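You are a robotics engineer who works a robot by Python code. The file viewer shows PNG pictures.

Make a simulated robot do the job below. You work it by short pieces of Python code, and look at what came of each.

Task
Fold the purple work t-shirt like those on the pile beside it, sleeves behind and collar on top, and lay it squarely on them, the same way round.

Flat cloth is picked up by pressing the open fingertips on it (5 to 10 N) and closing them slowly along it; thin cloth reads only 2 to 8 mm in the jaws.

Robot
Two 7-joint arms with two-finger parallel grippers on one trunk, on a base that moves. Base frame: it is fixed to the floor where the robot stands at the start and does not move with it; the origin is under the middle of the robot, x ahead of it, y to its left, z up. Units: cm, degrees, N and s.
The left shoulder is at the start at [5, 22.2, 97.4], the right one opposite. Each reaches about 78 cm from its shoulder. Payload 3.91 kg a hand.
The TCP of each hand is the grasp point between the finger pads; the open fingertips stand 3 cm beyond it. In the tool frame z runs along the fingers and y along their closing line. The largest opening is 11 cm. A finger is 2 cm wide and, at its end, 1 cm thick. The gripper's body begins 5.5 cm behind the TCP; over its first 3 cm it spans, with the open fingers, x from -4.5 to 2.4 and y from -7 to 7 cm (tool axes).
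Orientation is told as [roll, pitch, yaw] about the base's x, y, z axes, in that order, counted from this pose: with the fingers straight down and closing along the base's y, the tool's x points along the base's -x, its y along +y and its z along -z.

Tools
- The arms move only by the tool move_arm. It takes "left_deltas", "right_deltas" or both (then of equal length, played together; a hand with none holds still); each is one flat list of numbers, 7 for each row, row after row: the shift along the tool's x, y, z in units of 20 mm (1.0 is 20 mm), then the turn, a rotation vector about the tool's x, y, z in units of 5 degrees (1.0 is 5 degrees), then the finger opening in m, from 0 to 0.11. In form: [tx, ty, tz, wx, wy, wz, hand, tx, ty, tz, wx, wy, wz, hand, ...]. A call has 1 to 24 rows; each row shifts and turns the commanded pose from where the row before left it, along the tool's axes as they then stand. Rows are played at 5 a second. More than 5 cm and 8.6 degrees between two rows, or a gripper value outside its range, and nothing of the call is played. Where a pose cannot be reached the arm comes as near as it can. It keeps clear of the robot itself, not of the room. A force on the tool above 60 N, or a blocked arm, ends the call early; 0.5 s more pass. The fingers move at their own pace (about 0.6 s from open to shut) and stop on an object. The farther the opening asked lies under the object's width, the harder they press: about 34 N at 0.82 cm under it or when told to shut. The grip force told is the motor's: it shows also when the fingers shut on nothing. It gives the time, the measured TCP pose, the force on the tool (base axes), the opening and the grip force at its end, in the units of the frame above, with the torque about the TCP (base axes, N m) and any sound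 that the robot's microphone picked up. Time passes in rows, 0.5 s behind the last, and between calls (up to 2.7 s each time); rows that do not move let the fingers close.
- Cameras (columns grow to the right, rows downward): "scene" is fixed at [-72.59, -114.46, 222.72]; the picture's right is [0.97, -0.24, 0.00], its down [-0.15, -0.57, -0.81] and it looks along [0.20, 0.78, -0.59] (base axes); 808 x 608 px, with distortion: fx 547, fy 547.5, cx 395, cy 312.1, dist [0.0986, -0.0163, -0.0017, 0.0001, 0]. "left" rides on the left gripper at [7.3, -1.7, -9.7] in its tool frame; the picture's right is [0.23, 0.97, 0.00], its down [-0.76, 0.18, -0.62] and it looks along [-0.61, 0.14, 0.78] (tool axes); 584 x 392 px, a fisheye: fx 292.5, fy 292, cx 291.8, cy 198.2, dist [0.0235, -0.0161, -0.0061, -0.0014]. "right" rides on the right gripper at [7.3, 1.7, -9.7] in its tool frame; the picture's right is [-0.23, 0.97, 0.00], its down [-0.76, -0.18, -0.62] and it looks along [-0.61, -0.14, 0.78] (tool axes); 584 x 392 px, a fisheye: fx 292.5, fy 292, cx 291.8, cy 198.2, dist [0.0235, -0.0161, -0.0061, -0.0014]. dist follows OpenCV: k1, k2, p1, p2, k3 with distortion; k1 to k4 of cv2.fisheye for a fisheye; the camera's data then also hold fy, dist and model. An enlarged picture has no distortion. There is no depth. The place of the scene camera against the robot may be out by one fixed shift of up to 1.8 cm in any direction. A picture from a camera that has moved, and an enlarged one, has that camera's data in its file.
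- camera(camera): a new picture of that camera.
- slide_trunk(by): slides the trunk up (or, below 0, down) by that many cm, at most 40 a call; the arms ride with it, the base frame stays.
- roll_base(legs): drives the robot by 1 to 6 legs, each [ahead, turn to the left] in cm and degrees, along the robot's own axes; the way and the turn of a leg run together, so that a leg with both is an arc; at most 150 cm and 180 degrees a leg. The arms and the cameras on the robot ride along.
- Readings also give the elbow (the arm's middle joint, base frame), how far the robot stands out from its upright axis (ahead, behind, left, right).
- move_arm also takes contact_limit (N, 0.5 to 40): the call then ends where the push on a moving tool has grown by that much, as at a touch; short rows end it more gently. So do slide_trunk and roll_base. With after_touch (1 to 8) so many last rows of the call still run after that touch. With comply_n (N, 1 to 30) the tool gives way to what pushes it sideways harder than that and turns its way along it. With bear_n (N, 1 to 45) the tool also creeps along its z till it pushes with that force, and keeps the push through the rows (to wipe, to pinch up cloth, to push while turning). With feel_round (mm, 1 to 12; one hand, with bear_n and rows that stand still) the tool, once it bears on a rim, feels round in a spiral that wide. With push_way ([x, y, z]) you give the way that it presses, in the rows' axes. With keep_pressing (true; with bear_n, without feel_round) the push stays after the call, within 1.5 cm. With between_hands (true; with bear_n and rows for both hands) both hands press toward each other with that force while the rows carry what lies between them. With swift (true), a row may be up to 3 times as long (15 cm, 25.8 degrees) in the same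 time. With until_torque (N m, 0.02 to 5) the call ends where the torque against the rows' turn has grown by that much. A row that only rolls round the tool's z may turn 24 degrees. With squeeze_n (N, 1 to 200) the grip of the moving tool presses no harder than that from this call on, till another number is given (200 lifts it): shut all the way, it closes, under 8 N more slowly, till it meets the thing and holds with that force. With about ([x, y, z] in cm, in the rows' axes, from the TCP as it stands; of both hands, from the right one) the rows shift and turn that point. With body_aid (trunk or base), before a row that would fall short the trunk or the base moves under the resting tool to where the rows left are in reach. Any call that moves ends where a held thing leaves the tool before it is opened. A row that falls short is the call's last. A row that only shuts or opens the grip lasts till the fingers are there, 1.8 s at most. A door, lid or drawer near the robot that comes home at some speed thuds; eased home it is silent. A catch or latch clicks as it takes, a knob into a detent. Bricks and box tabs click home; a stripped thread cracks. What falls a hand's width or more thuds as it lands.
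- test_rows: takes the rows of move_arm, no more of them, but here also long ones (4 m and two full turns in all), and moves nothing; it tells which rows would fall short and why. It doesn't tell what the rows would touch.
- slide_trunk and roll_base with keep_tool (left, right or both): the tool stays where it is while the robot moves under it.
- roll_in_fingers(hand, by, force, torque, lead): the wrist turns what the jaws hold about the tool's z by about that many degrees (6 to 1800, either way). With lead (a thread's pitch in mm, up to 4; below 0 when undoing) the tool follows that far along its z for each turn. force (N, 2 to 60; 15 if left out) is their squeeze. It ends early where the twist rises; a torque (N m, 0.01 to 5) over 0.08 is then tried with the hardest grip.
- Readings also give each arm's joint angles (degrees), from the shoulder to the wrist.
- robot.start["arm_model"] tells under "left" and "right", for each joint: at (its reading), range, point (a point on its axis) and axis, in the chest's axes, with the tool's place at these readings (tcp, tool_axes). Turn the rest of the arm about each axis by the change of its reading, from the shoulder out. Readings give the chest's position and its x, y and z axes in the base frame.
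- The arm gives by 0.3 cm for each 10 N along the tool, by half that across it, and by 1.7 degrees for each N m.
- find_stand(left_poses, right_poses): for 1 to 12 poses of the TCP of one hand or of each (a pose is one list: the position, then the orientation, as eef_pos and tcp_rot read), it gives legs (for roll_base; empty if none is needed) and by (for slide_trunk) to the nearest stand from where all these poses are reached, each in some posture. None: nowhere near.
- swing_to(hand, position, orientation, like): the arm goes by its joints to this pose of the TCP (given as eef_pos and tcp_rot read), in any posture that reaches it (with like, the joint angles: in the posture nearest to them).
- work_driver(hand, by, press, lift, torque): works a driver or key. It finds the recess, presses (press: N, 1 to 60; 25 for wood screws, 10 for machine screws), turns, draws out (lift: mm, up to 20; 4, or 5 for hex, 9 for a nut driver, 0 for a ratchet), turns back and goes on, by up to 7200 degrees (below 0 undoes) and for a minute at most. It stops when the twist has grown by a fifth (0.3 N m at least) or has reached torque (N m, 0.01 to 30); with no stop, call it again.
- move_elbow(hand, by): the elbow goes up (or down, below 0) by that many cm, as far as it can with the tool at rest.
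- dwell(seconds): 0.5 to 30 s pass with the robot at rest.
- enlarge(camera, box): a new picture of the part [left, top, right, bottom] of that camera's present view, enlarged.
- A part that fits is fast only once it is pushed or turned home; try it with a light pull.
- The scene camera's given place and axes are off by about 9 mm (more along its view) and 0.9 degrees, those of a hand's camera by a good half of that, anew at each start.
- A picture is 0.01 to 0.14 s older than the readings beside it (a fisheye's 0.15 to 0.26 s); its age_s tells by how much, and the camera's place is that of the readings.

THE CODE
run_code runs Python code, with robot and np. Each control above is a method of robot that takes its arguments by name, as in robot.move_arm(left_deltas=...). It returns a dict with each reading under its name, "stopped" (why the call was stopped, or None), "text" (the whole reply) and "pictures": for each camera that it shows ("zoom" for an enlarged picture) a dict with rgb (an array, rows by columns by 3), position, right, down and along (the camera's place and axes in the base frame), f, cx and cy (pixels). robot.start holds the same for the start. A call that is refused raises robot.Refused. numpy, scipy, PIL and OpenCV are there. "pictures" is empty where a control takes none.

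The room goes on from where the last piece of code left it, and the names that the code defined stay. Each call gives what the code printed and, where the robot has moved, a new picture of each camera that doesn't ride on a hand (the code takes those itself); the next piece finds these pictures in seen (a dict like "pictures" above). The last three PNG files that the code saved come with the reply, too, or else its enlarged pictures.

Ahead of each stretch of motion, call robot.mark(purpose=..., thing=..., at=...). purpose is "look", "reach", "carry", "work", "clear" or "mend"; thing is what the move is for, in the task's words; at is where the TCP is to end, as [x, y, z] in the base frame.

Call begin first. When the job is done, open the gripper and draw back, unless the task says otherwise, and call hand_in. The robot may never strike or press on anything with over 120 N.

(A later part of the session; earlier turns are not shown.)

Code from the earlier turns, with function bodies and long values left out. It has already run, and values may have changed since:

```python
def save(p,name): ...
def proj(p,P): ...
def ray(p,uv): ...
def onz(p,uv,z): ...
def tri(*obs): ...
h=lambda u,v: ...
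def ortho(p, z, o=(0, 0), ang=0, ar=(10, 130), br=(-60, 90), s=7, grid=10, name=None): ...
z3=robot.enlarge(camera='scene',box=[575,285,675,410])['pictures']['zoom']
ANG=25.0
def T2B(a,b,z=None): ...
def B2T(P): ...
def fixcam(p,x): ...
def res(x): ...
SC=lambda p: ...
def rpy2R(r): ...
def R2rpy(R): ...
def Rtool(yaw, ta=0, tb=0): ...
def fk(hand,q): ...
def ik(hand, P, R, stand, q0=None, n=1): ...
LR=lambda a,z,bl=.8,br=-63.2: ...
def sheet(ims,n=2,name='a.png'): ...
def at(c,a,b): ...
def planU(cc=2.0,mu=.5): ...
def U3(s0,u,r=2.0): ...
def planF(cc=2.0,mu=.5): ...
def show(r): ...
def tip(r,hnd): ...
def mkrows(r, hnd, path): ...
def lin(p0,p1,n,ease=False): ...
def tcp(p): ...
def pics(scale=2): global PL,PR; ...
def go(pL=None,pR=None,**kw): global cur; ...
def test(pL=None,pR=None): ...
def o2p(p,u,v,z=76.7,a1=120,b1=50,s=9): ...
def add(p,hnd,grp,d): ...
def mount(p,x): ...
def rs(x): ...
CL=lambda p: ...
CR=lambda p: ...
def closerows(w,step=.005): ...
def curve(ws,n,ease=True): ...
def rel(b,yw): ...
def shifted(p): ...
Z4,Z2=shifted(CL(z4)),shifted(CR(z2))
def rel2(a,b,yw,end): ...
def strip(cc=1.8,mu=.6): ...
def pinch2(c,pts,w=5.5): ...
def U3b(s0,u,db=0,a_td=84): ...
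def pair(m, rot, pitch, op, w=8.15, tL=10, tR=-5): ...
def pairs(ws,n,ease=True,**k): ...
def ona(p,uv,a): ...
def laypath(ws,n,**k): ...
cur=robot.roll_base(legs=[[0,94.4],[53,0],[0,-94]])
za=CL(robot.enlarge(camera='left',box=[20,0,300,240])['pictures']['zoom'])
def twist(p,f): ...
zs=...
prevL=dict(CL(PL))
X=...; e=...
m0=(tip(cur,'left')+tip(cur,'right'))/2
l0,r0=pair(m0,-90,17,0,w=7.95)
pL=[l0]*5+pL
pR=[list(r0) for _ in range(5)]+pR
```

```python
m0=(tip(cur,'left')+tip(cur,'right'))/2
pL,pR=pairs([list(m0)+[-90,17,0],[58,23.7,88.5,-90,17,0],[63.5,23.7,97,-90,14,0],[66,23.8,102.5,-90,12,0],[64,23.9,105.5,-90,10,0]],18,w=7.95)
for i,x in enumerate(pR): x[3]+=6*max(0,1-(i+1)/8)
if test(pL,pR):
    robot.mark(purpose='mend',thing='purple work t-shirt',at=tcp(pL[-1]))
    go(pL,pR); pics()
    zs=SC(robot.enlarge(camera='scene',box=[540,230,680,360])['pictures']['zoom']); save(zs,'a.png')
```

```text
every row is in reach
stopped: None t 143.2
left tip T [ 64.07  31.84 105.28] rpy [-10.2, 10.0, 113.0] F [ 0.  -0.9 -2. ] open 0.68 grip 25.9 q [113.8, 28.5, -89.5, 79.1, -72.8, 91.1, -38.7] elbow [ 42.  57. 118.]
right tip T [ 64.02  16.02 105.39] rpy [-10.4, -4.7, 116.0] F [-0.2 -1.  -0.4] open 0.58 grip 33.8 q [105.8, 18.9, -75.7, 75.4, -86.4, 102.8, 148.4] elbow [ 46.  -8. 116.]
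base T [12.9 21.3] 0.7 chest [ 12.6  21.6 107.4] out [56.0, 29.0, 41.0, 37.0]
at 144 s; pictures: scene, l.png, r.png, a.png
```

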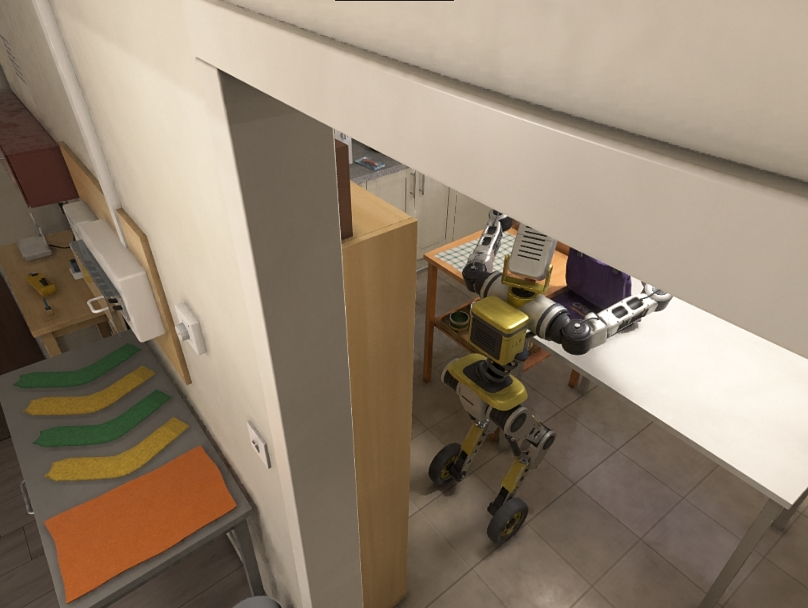

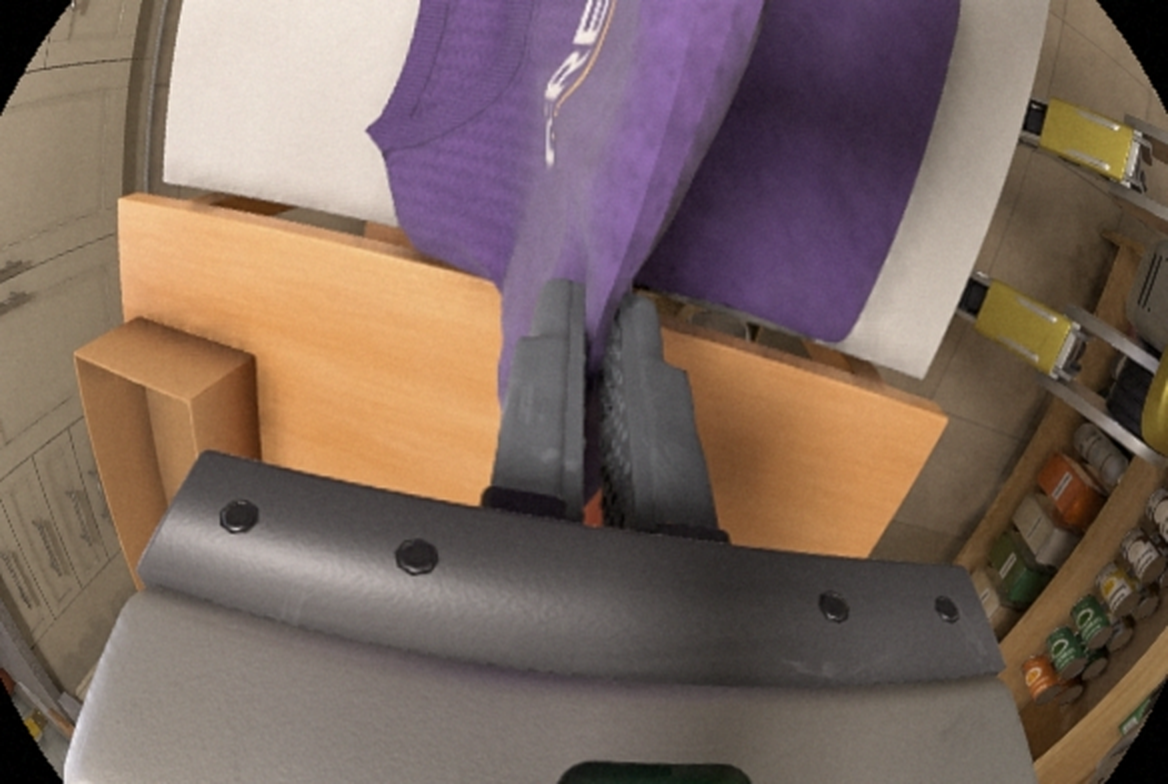

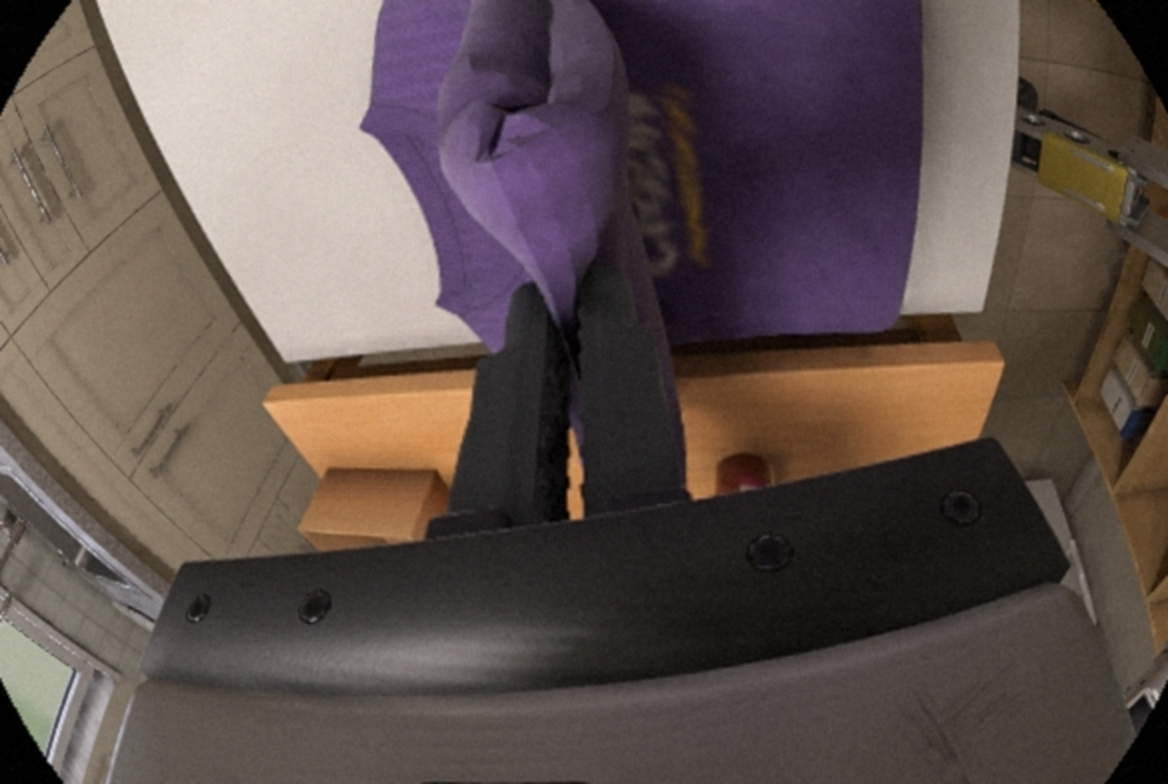

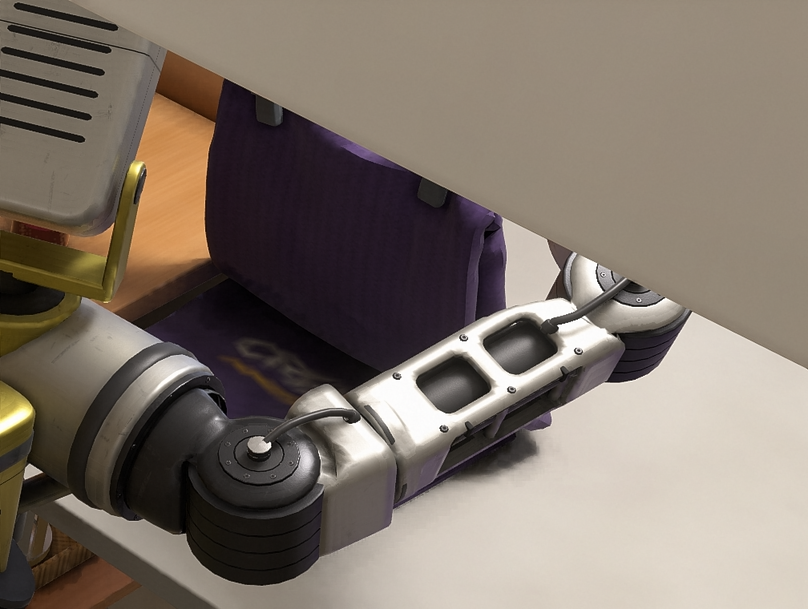

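```python
za=CL(robot.enlarge(camera='left',box=[150,0,500,190])['pictures']['zoom']); zb=CR(robot.enlarge(camera='right',box=[150,0,480,190])['pictures']['zoom'])
X,e=tri((CL(PL),h(366,130)),(CR(PR),h(436,304))); print('collar tip L',B2T(X).round(1),e)
print('collar tip R',[B2T(onz(CR(PR),h(360,127),z)).round(1) for z in (81,82,83)])
sheet([ortho(za,82.3,ang=ANG,ar=(35,90),br=(0,45),s=12,grid=5),ortho(zb,82.3,ang=ANG,ar=(35,90),br=(0,45),s=12,grid=5)],2,'a.png')
zc=CR(robot.enlarge(camera='right',box=[160,0,340,100])['pictures']['zoom']); save(zc,'b.png')
```

```text
collar tip L [83.3 30.8 81.7] [0.08653155209366259, 0.08653155209366481]
collar tip R [array([83.4, 15.4, 81. ]), array([82.8, 15.2, 82. ]), array([82.1, 15. , 83. ])]
at 144 s; pictures: a.png, b.png
```

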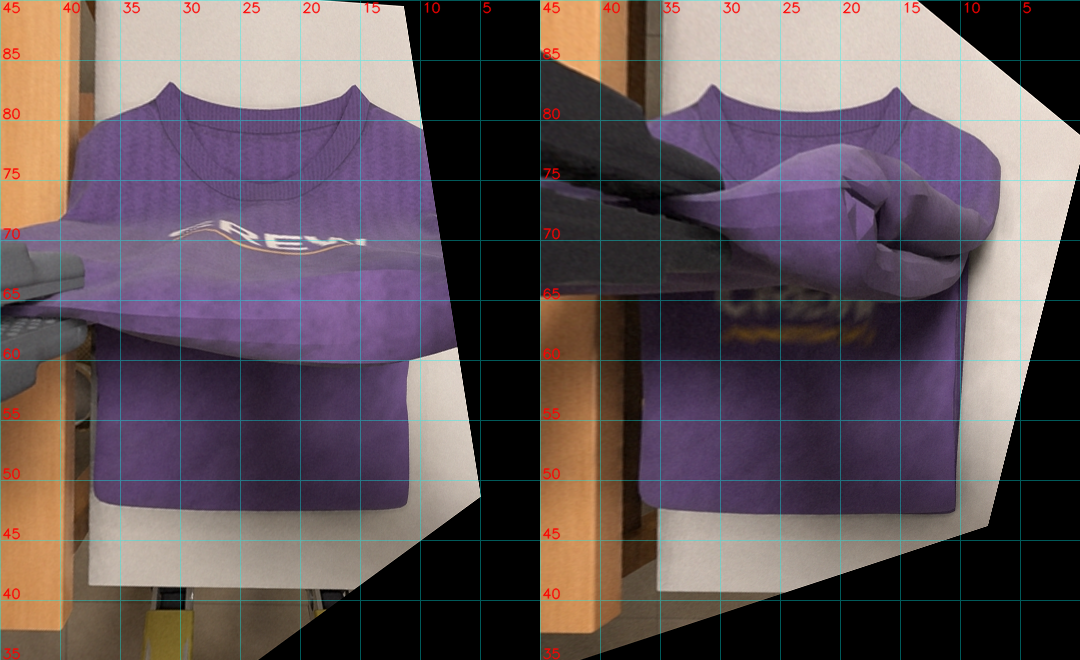

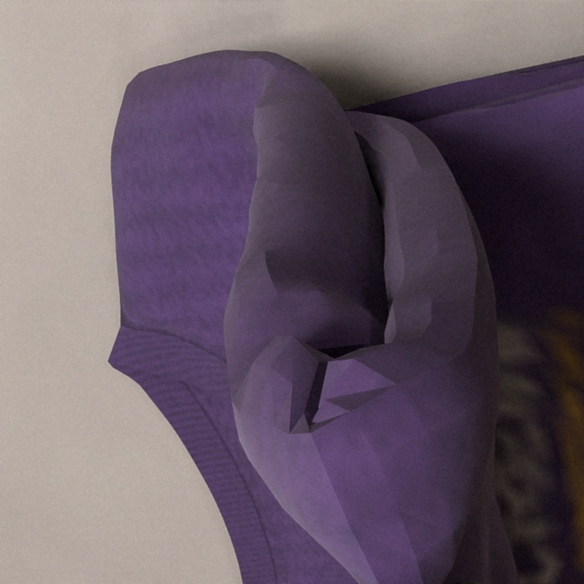

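```python
m0=(tip(cur,'left')+tip(cur,'right'))/2
pL,pR=pairs([list(m0)+[-90,10,0],[56,23.9,94,-90,15,0],[49.5,23.9,84.1,-90,18,0]],15,w=7.95)
for i,x in enumerate(pR): x[3]+=5*max(0,(i-7)/7)
if test(pL,pR):
    robot.mark(purpose='carry',thing='purple work t-shirt',at=tcp(pL[-1]))
    go(pL,pR); pics()
    sheet([ortho(CL(PL),82.3,ang=ANG,ar=(35,85),br=(0,45),s=12,grid=5),ortho(CR(PR),82.3,ang=ANG,ar=(35,85),br=(0,45),s=12,grid=5)],2,'a.png')
```

```text
every row is in reach
stopped: None t 147.4
left tip T [49.51 31.83 84.16] rpy [-18.2, 9.5, 112.0] F [-1.4  0.5  0.8] open 0.68 grip 25.5 q [98.2, 45.1, -104.9, 133.4, -110.3, 69.1, 0.6] elbow [ 39.  64. 110.]
right tip T [49.39 15.96 84.12] rpy [-18.4, -3.2, 121.2] F [ 0.2 -0.8  3.2] open 0.58 grip 33.6 q [63.8, 29.7, -69.9, 128.9, -123.0, 103.8, 172.4] elbow [ 42. -13.  96.]
base T [12.9 21.3] 0.7 chest [ 12.6  21.6 107.4] out [40.0, 29.0, 48.0, 42.0]
at 147 s; pictures: scene, l.png, r.png, a.png
```

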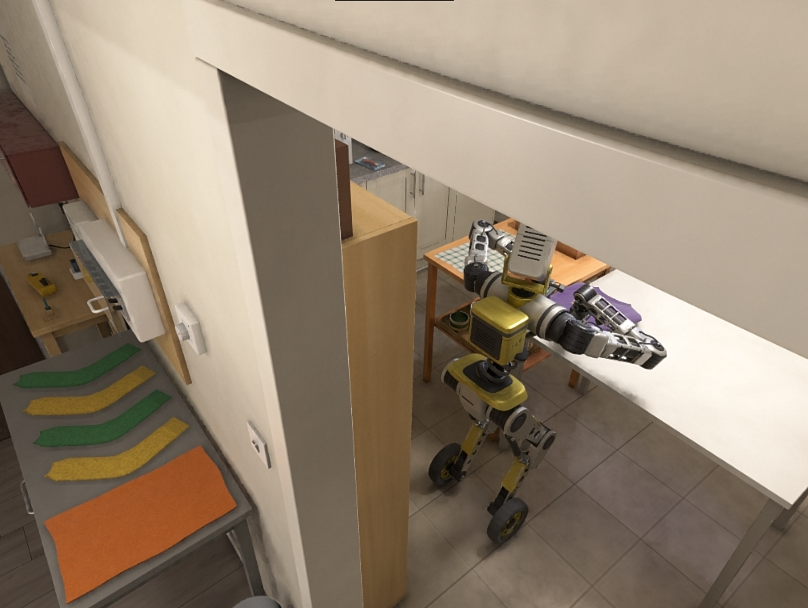

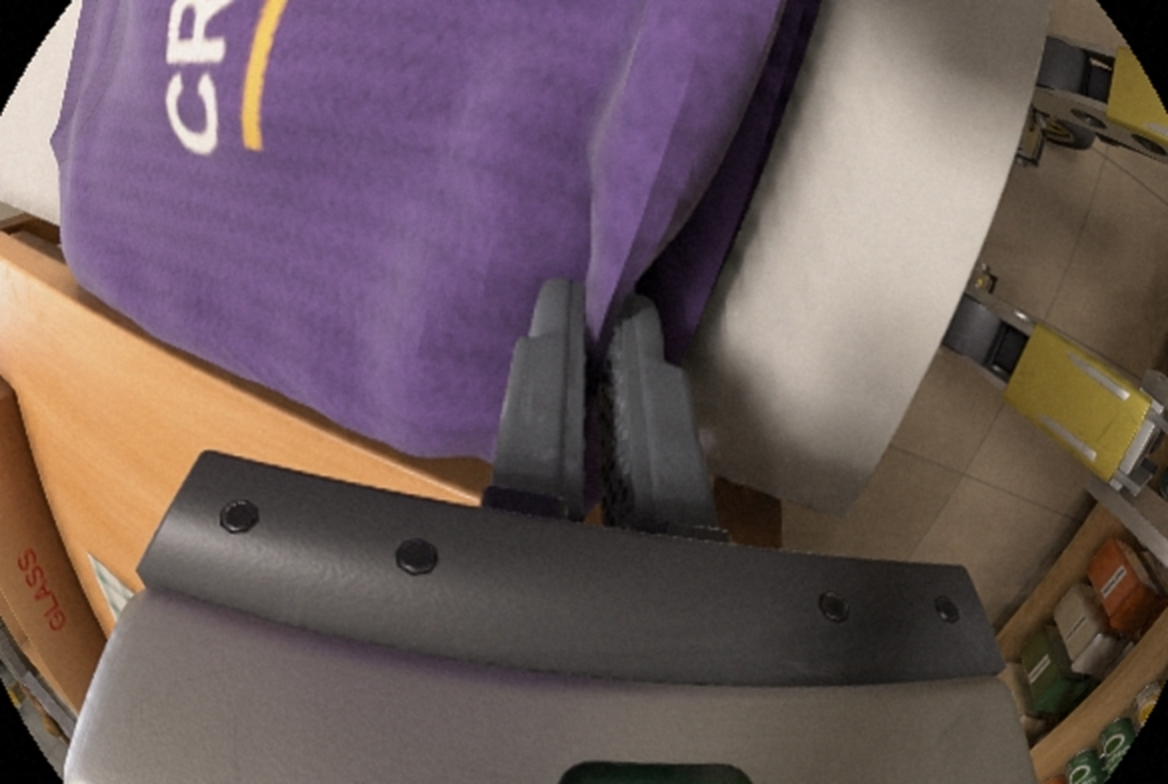

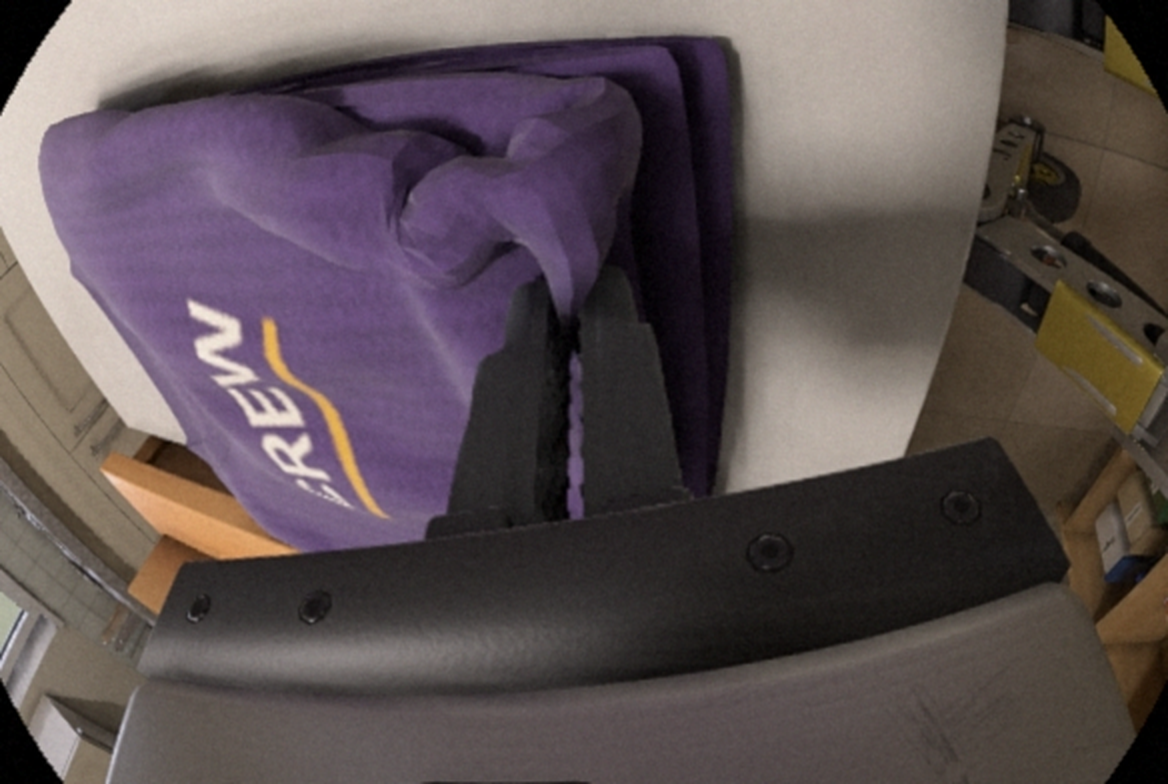

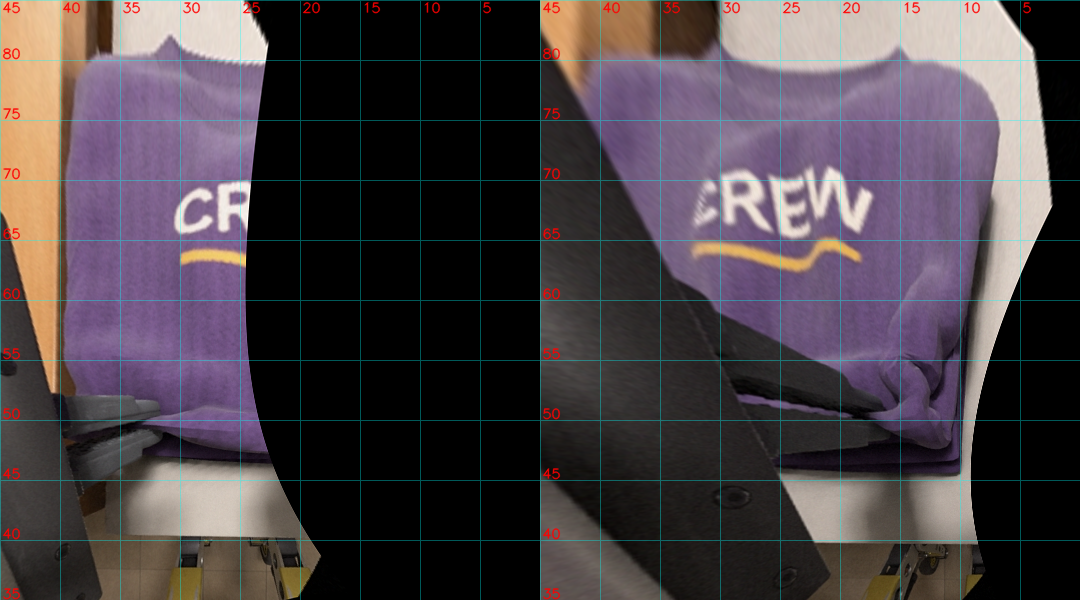

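```python
m0=(tip(cur,'left')+tip(cur,'right'))/2
seq=[((48.7,23.9,84.1),16,0),((48.4,23.9,84.2),15,.016),((48.0,23.9,84.5),14,.028),((47.7,23.9,85.3),12,.036),((47.7,23.9,87),10,.04),((48,23.9,89.5),8,.045)]
pL=[];pR=[]
for i,(m,pt,op) in enumerate(seq):
    l,r_=pair(m,-90,pt,op,w=7.95); r_[3]+=6+2*i; pL.append(l); pR.append(r_)
pL+=curve([pL[-1],[51,31,98,90,4,-4,.06],[58,27,108,90,0,0,.07]],10)
pR+=curve([pR[-1],[51,12,98,100,4,3,.06],[58,3,106,92,0,0,.07]],10)
print(np.round(pL[5],1),np.round(pR[5],1))
if test(pL,pR):
    robot.mark(purpose='clear',thing='purple work t-shirt',at=tcp(pL[-1]))
    go(pL,pR); pics()
    za=CL(robot.enlarge(camera='left',box=[130,0,470,200])['pictures']['zoom']); zb=CR(robot.enlarge(camera='right',box=[130,40,450,280])['pictures']['zoom'])
    sheet([ortho(za,83.3,ang=ANG,ar=(35,90),br=(0,45),s=12,grid=5),ortho(zb,83.3,ang=ANG,ar=(35,90),br=(0,45),s=12,grid=5)],2,'a.png')
```

```text
[ 48.   31.8  89.5  89.3   7.9 -10.    0. ] [ 48.   16.   89.5 106.3   8.    5.    0. ]
every row is in reach
stopped: None t 151.2
left tip T [ 57.96  26.93 107.97] rpy [0.0, -0.2, 115.1] F [-1.5 -2.   0. ] open 7.0 grip 0.0 q [119.5, 15.2, -90.4, 73.1, -64.5, 105.0, -29.4] elbow [ 43.  50. 122.]
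right tip T [ 58.09   3.   106.  ] rpy [-0.1, -0.2, 116.8] F [-0.1 -1.5 -1.3] open 7.02 grip 0.1 q [121.9, 38.4, -97.1, 86.8, -65.5, 103.9, 138.7] elbow [ 39. -17. 120.]
base T [12.9 21.3] 0.7 chest [ 12.6  21.6 107.4] out [51.0, 29.0, 34.0, 46.0]
at 151 s; pictures: scene, l.png, r.png, a.png
```

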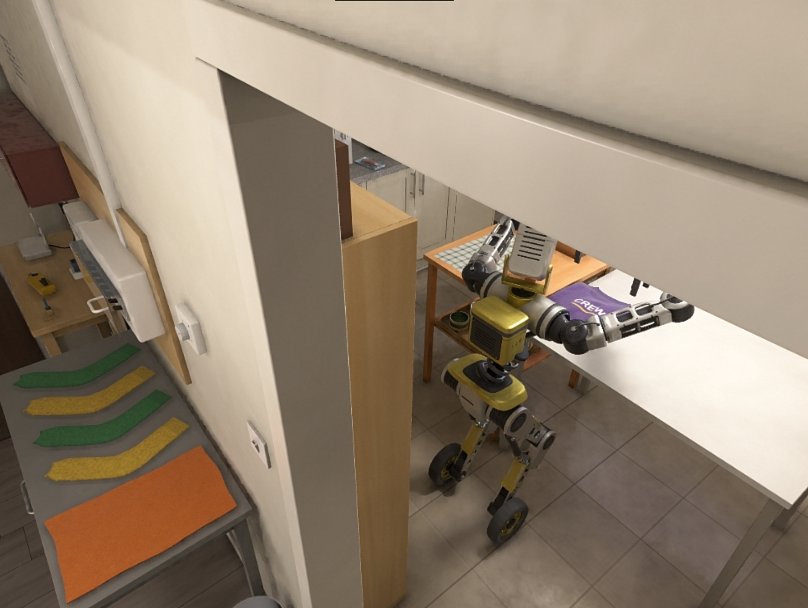

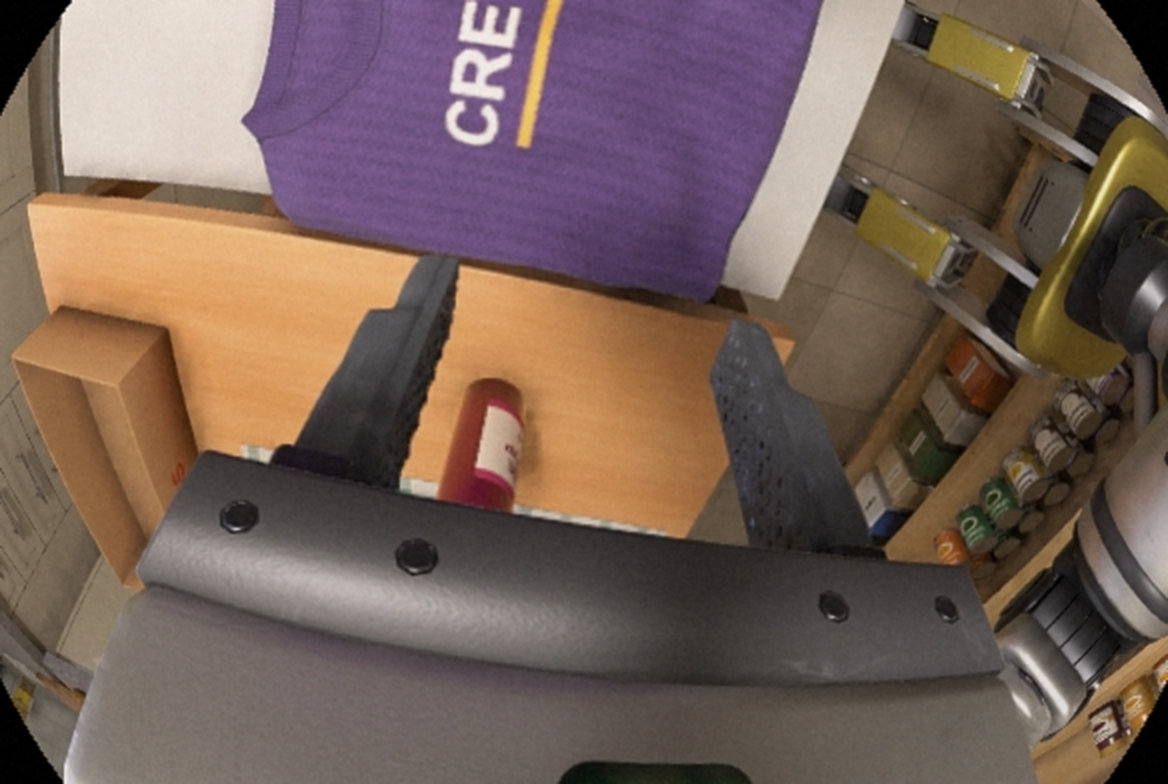

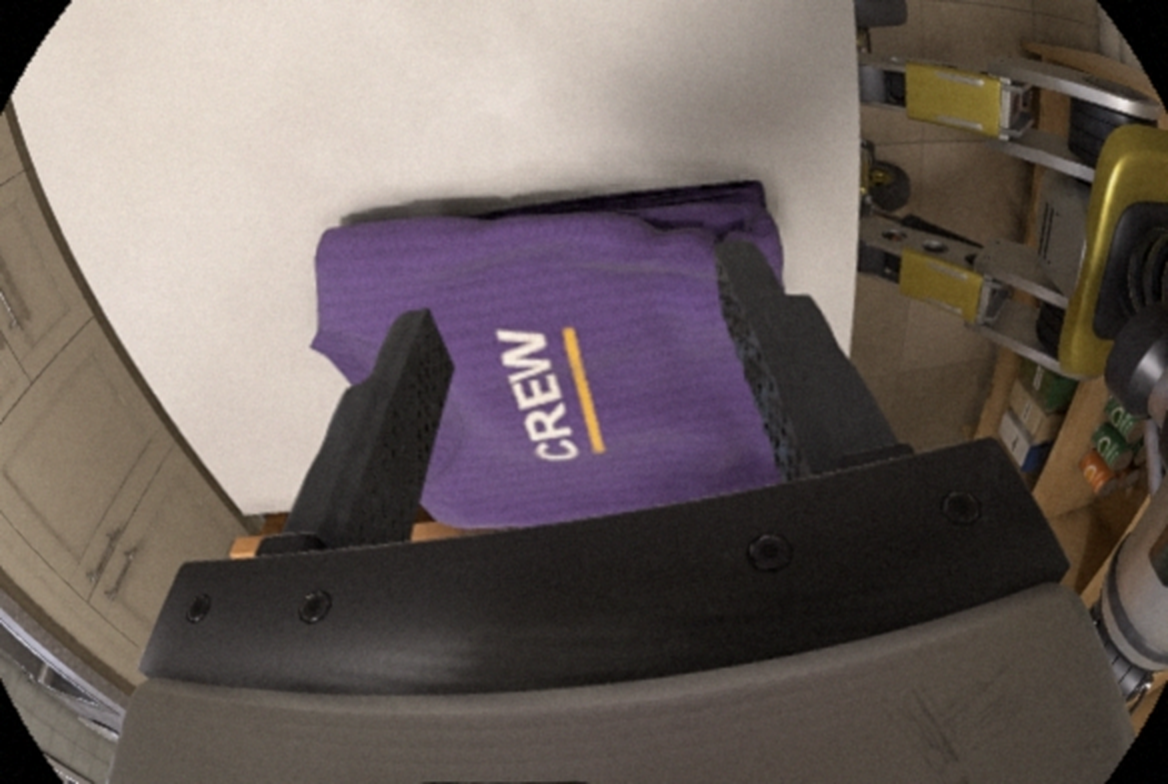

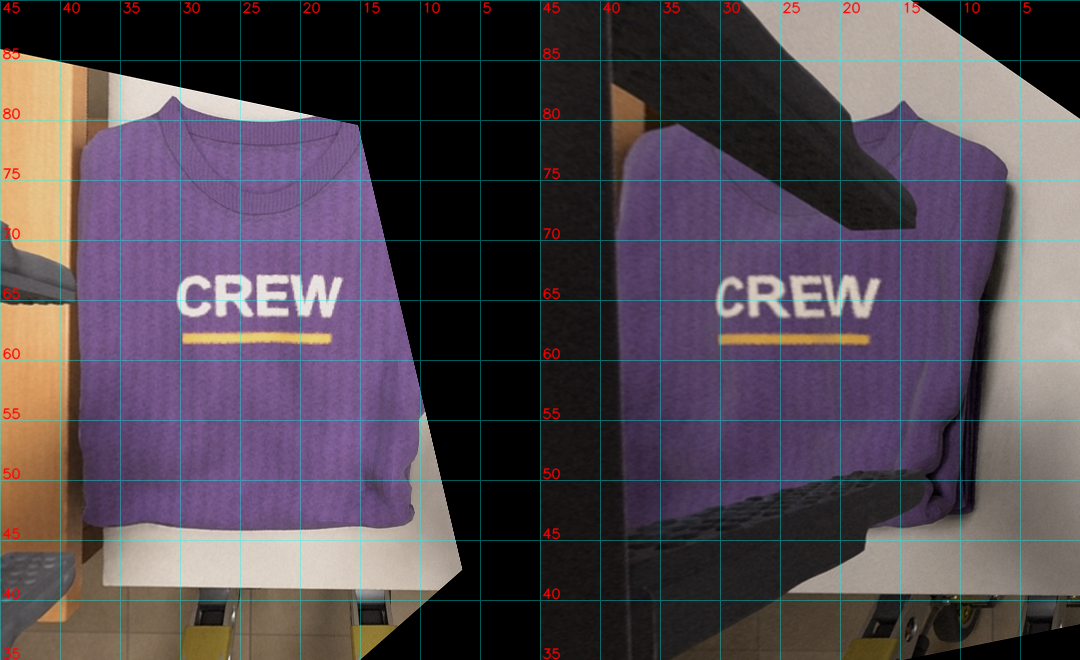

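```python
zc=CR(robot.enlarge(camera='right',box=[140,60,410,190])['pictures']['zoom']); save(zc,'a.png')
zd=CL(robot.enlarge(camera='left',box=[100,0,330,60])['pictures']['zoom'])
ze=CL(robot.enlarge(camera='left',box=[200,0,440,80])['pictures']['zoom'])
sheet([ortho(zd,83,ang=ANG,ar=(40,88),br=(0,45),s=12,grid=5),ortho(ze,83,ang=ANG,ar=(40,88),br=(0,45),s=12,grid=5)],2,'b.png')
zs=SC(robot.enlarge(camera='scene',box=[540,260,660,350])['pictures']['zoom']); save(zs,'c.png')
print('pile bottom near right',B2T(onz(CR(PR),h(762,182),79)).round(1))
X,e=tri((CL(PL),h(524,146)),(CR(PR),h(599,451))); print('bar L',B2T(X).round(1),e)
```

```text
pile bottom near right [46.2 10.6 79. ]
bar L [61.7 29.6 83.6] [0.010259665516528347, 0.010259665516523943]
at 151 s; pictures: a.png, b.png, c.png
```

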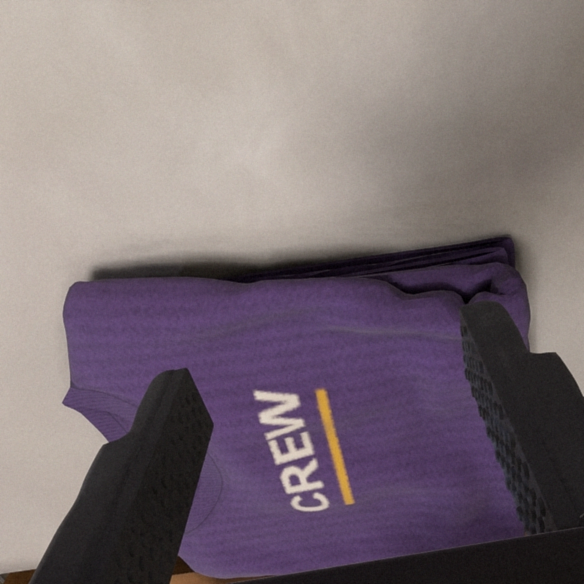

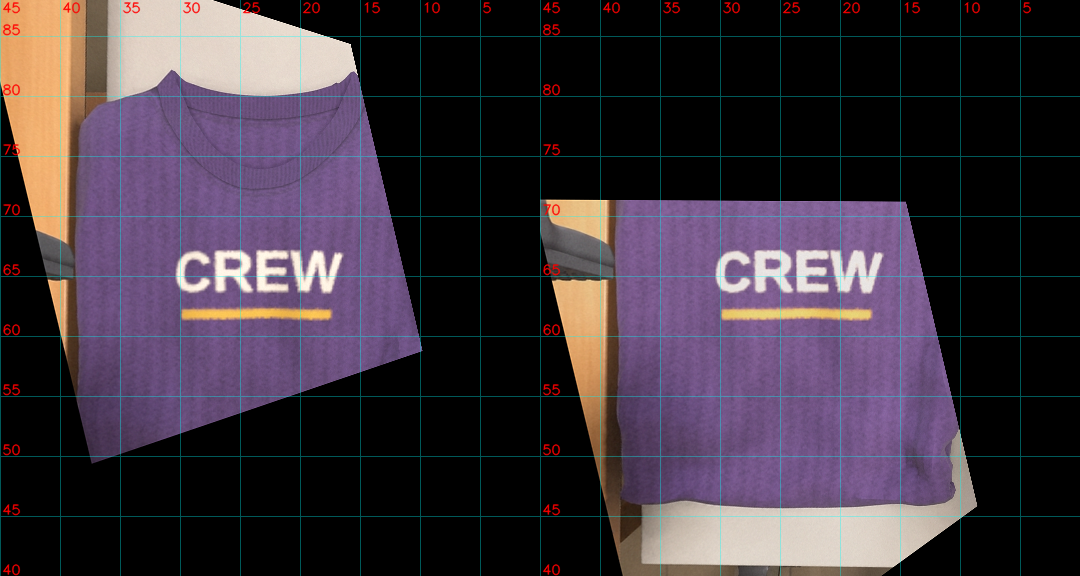

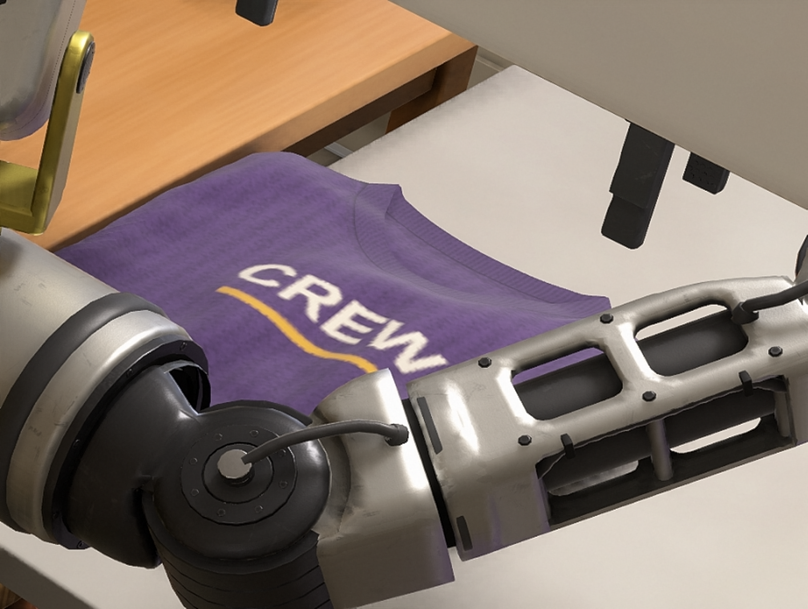

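Request:
hand_in()

```text
Handed in.
```

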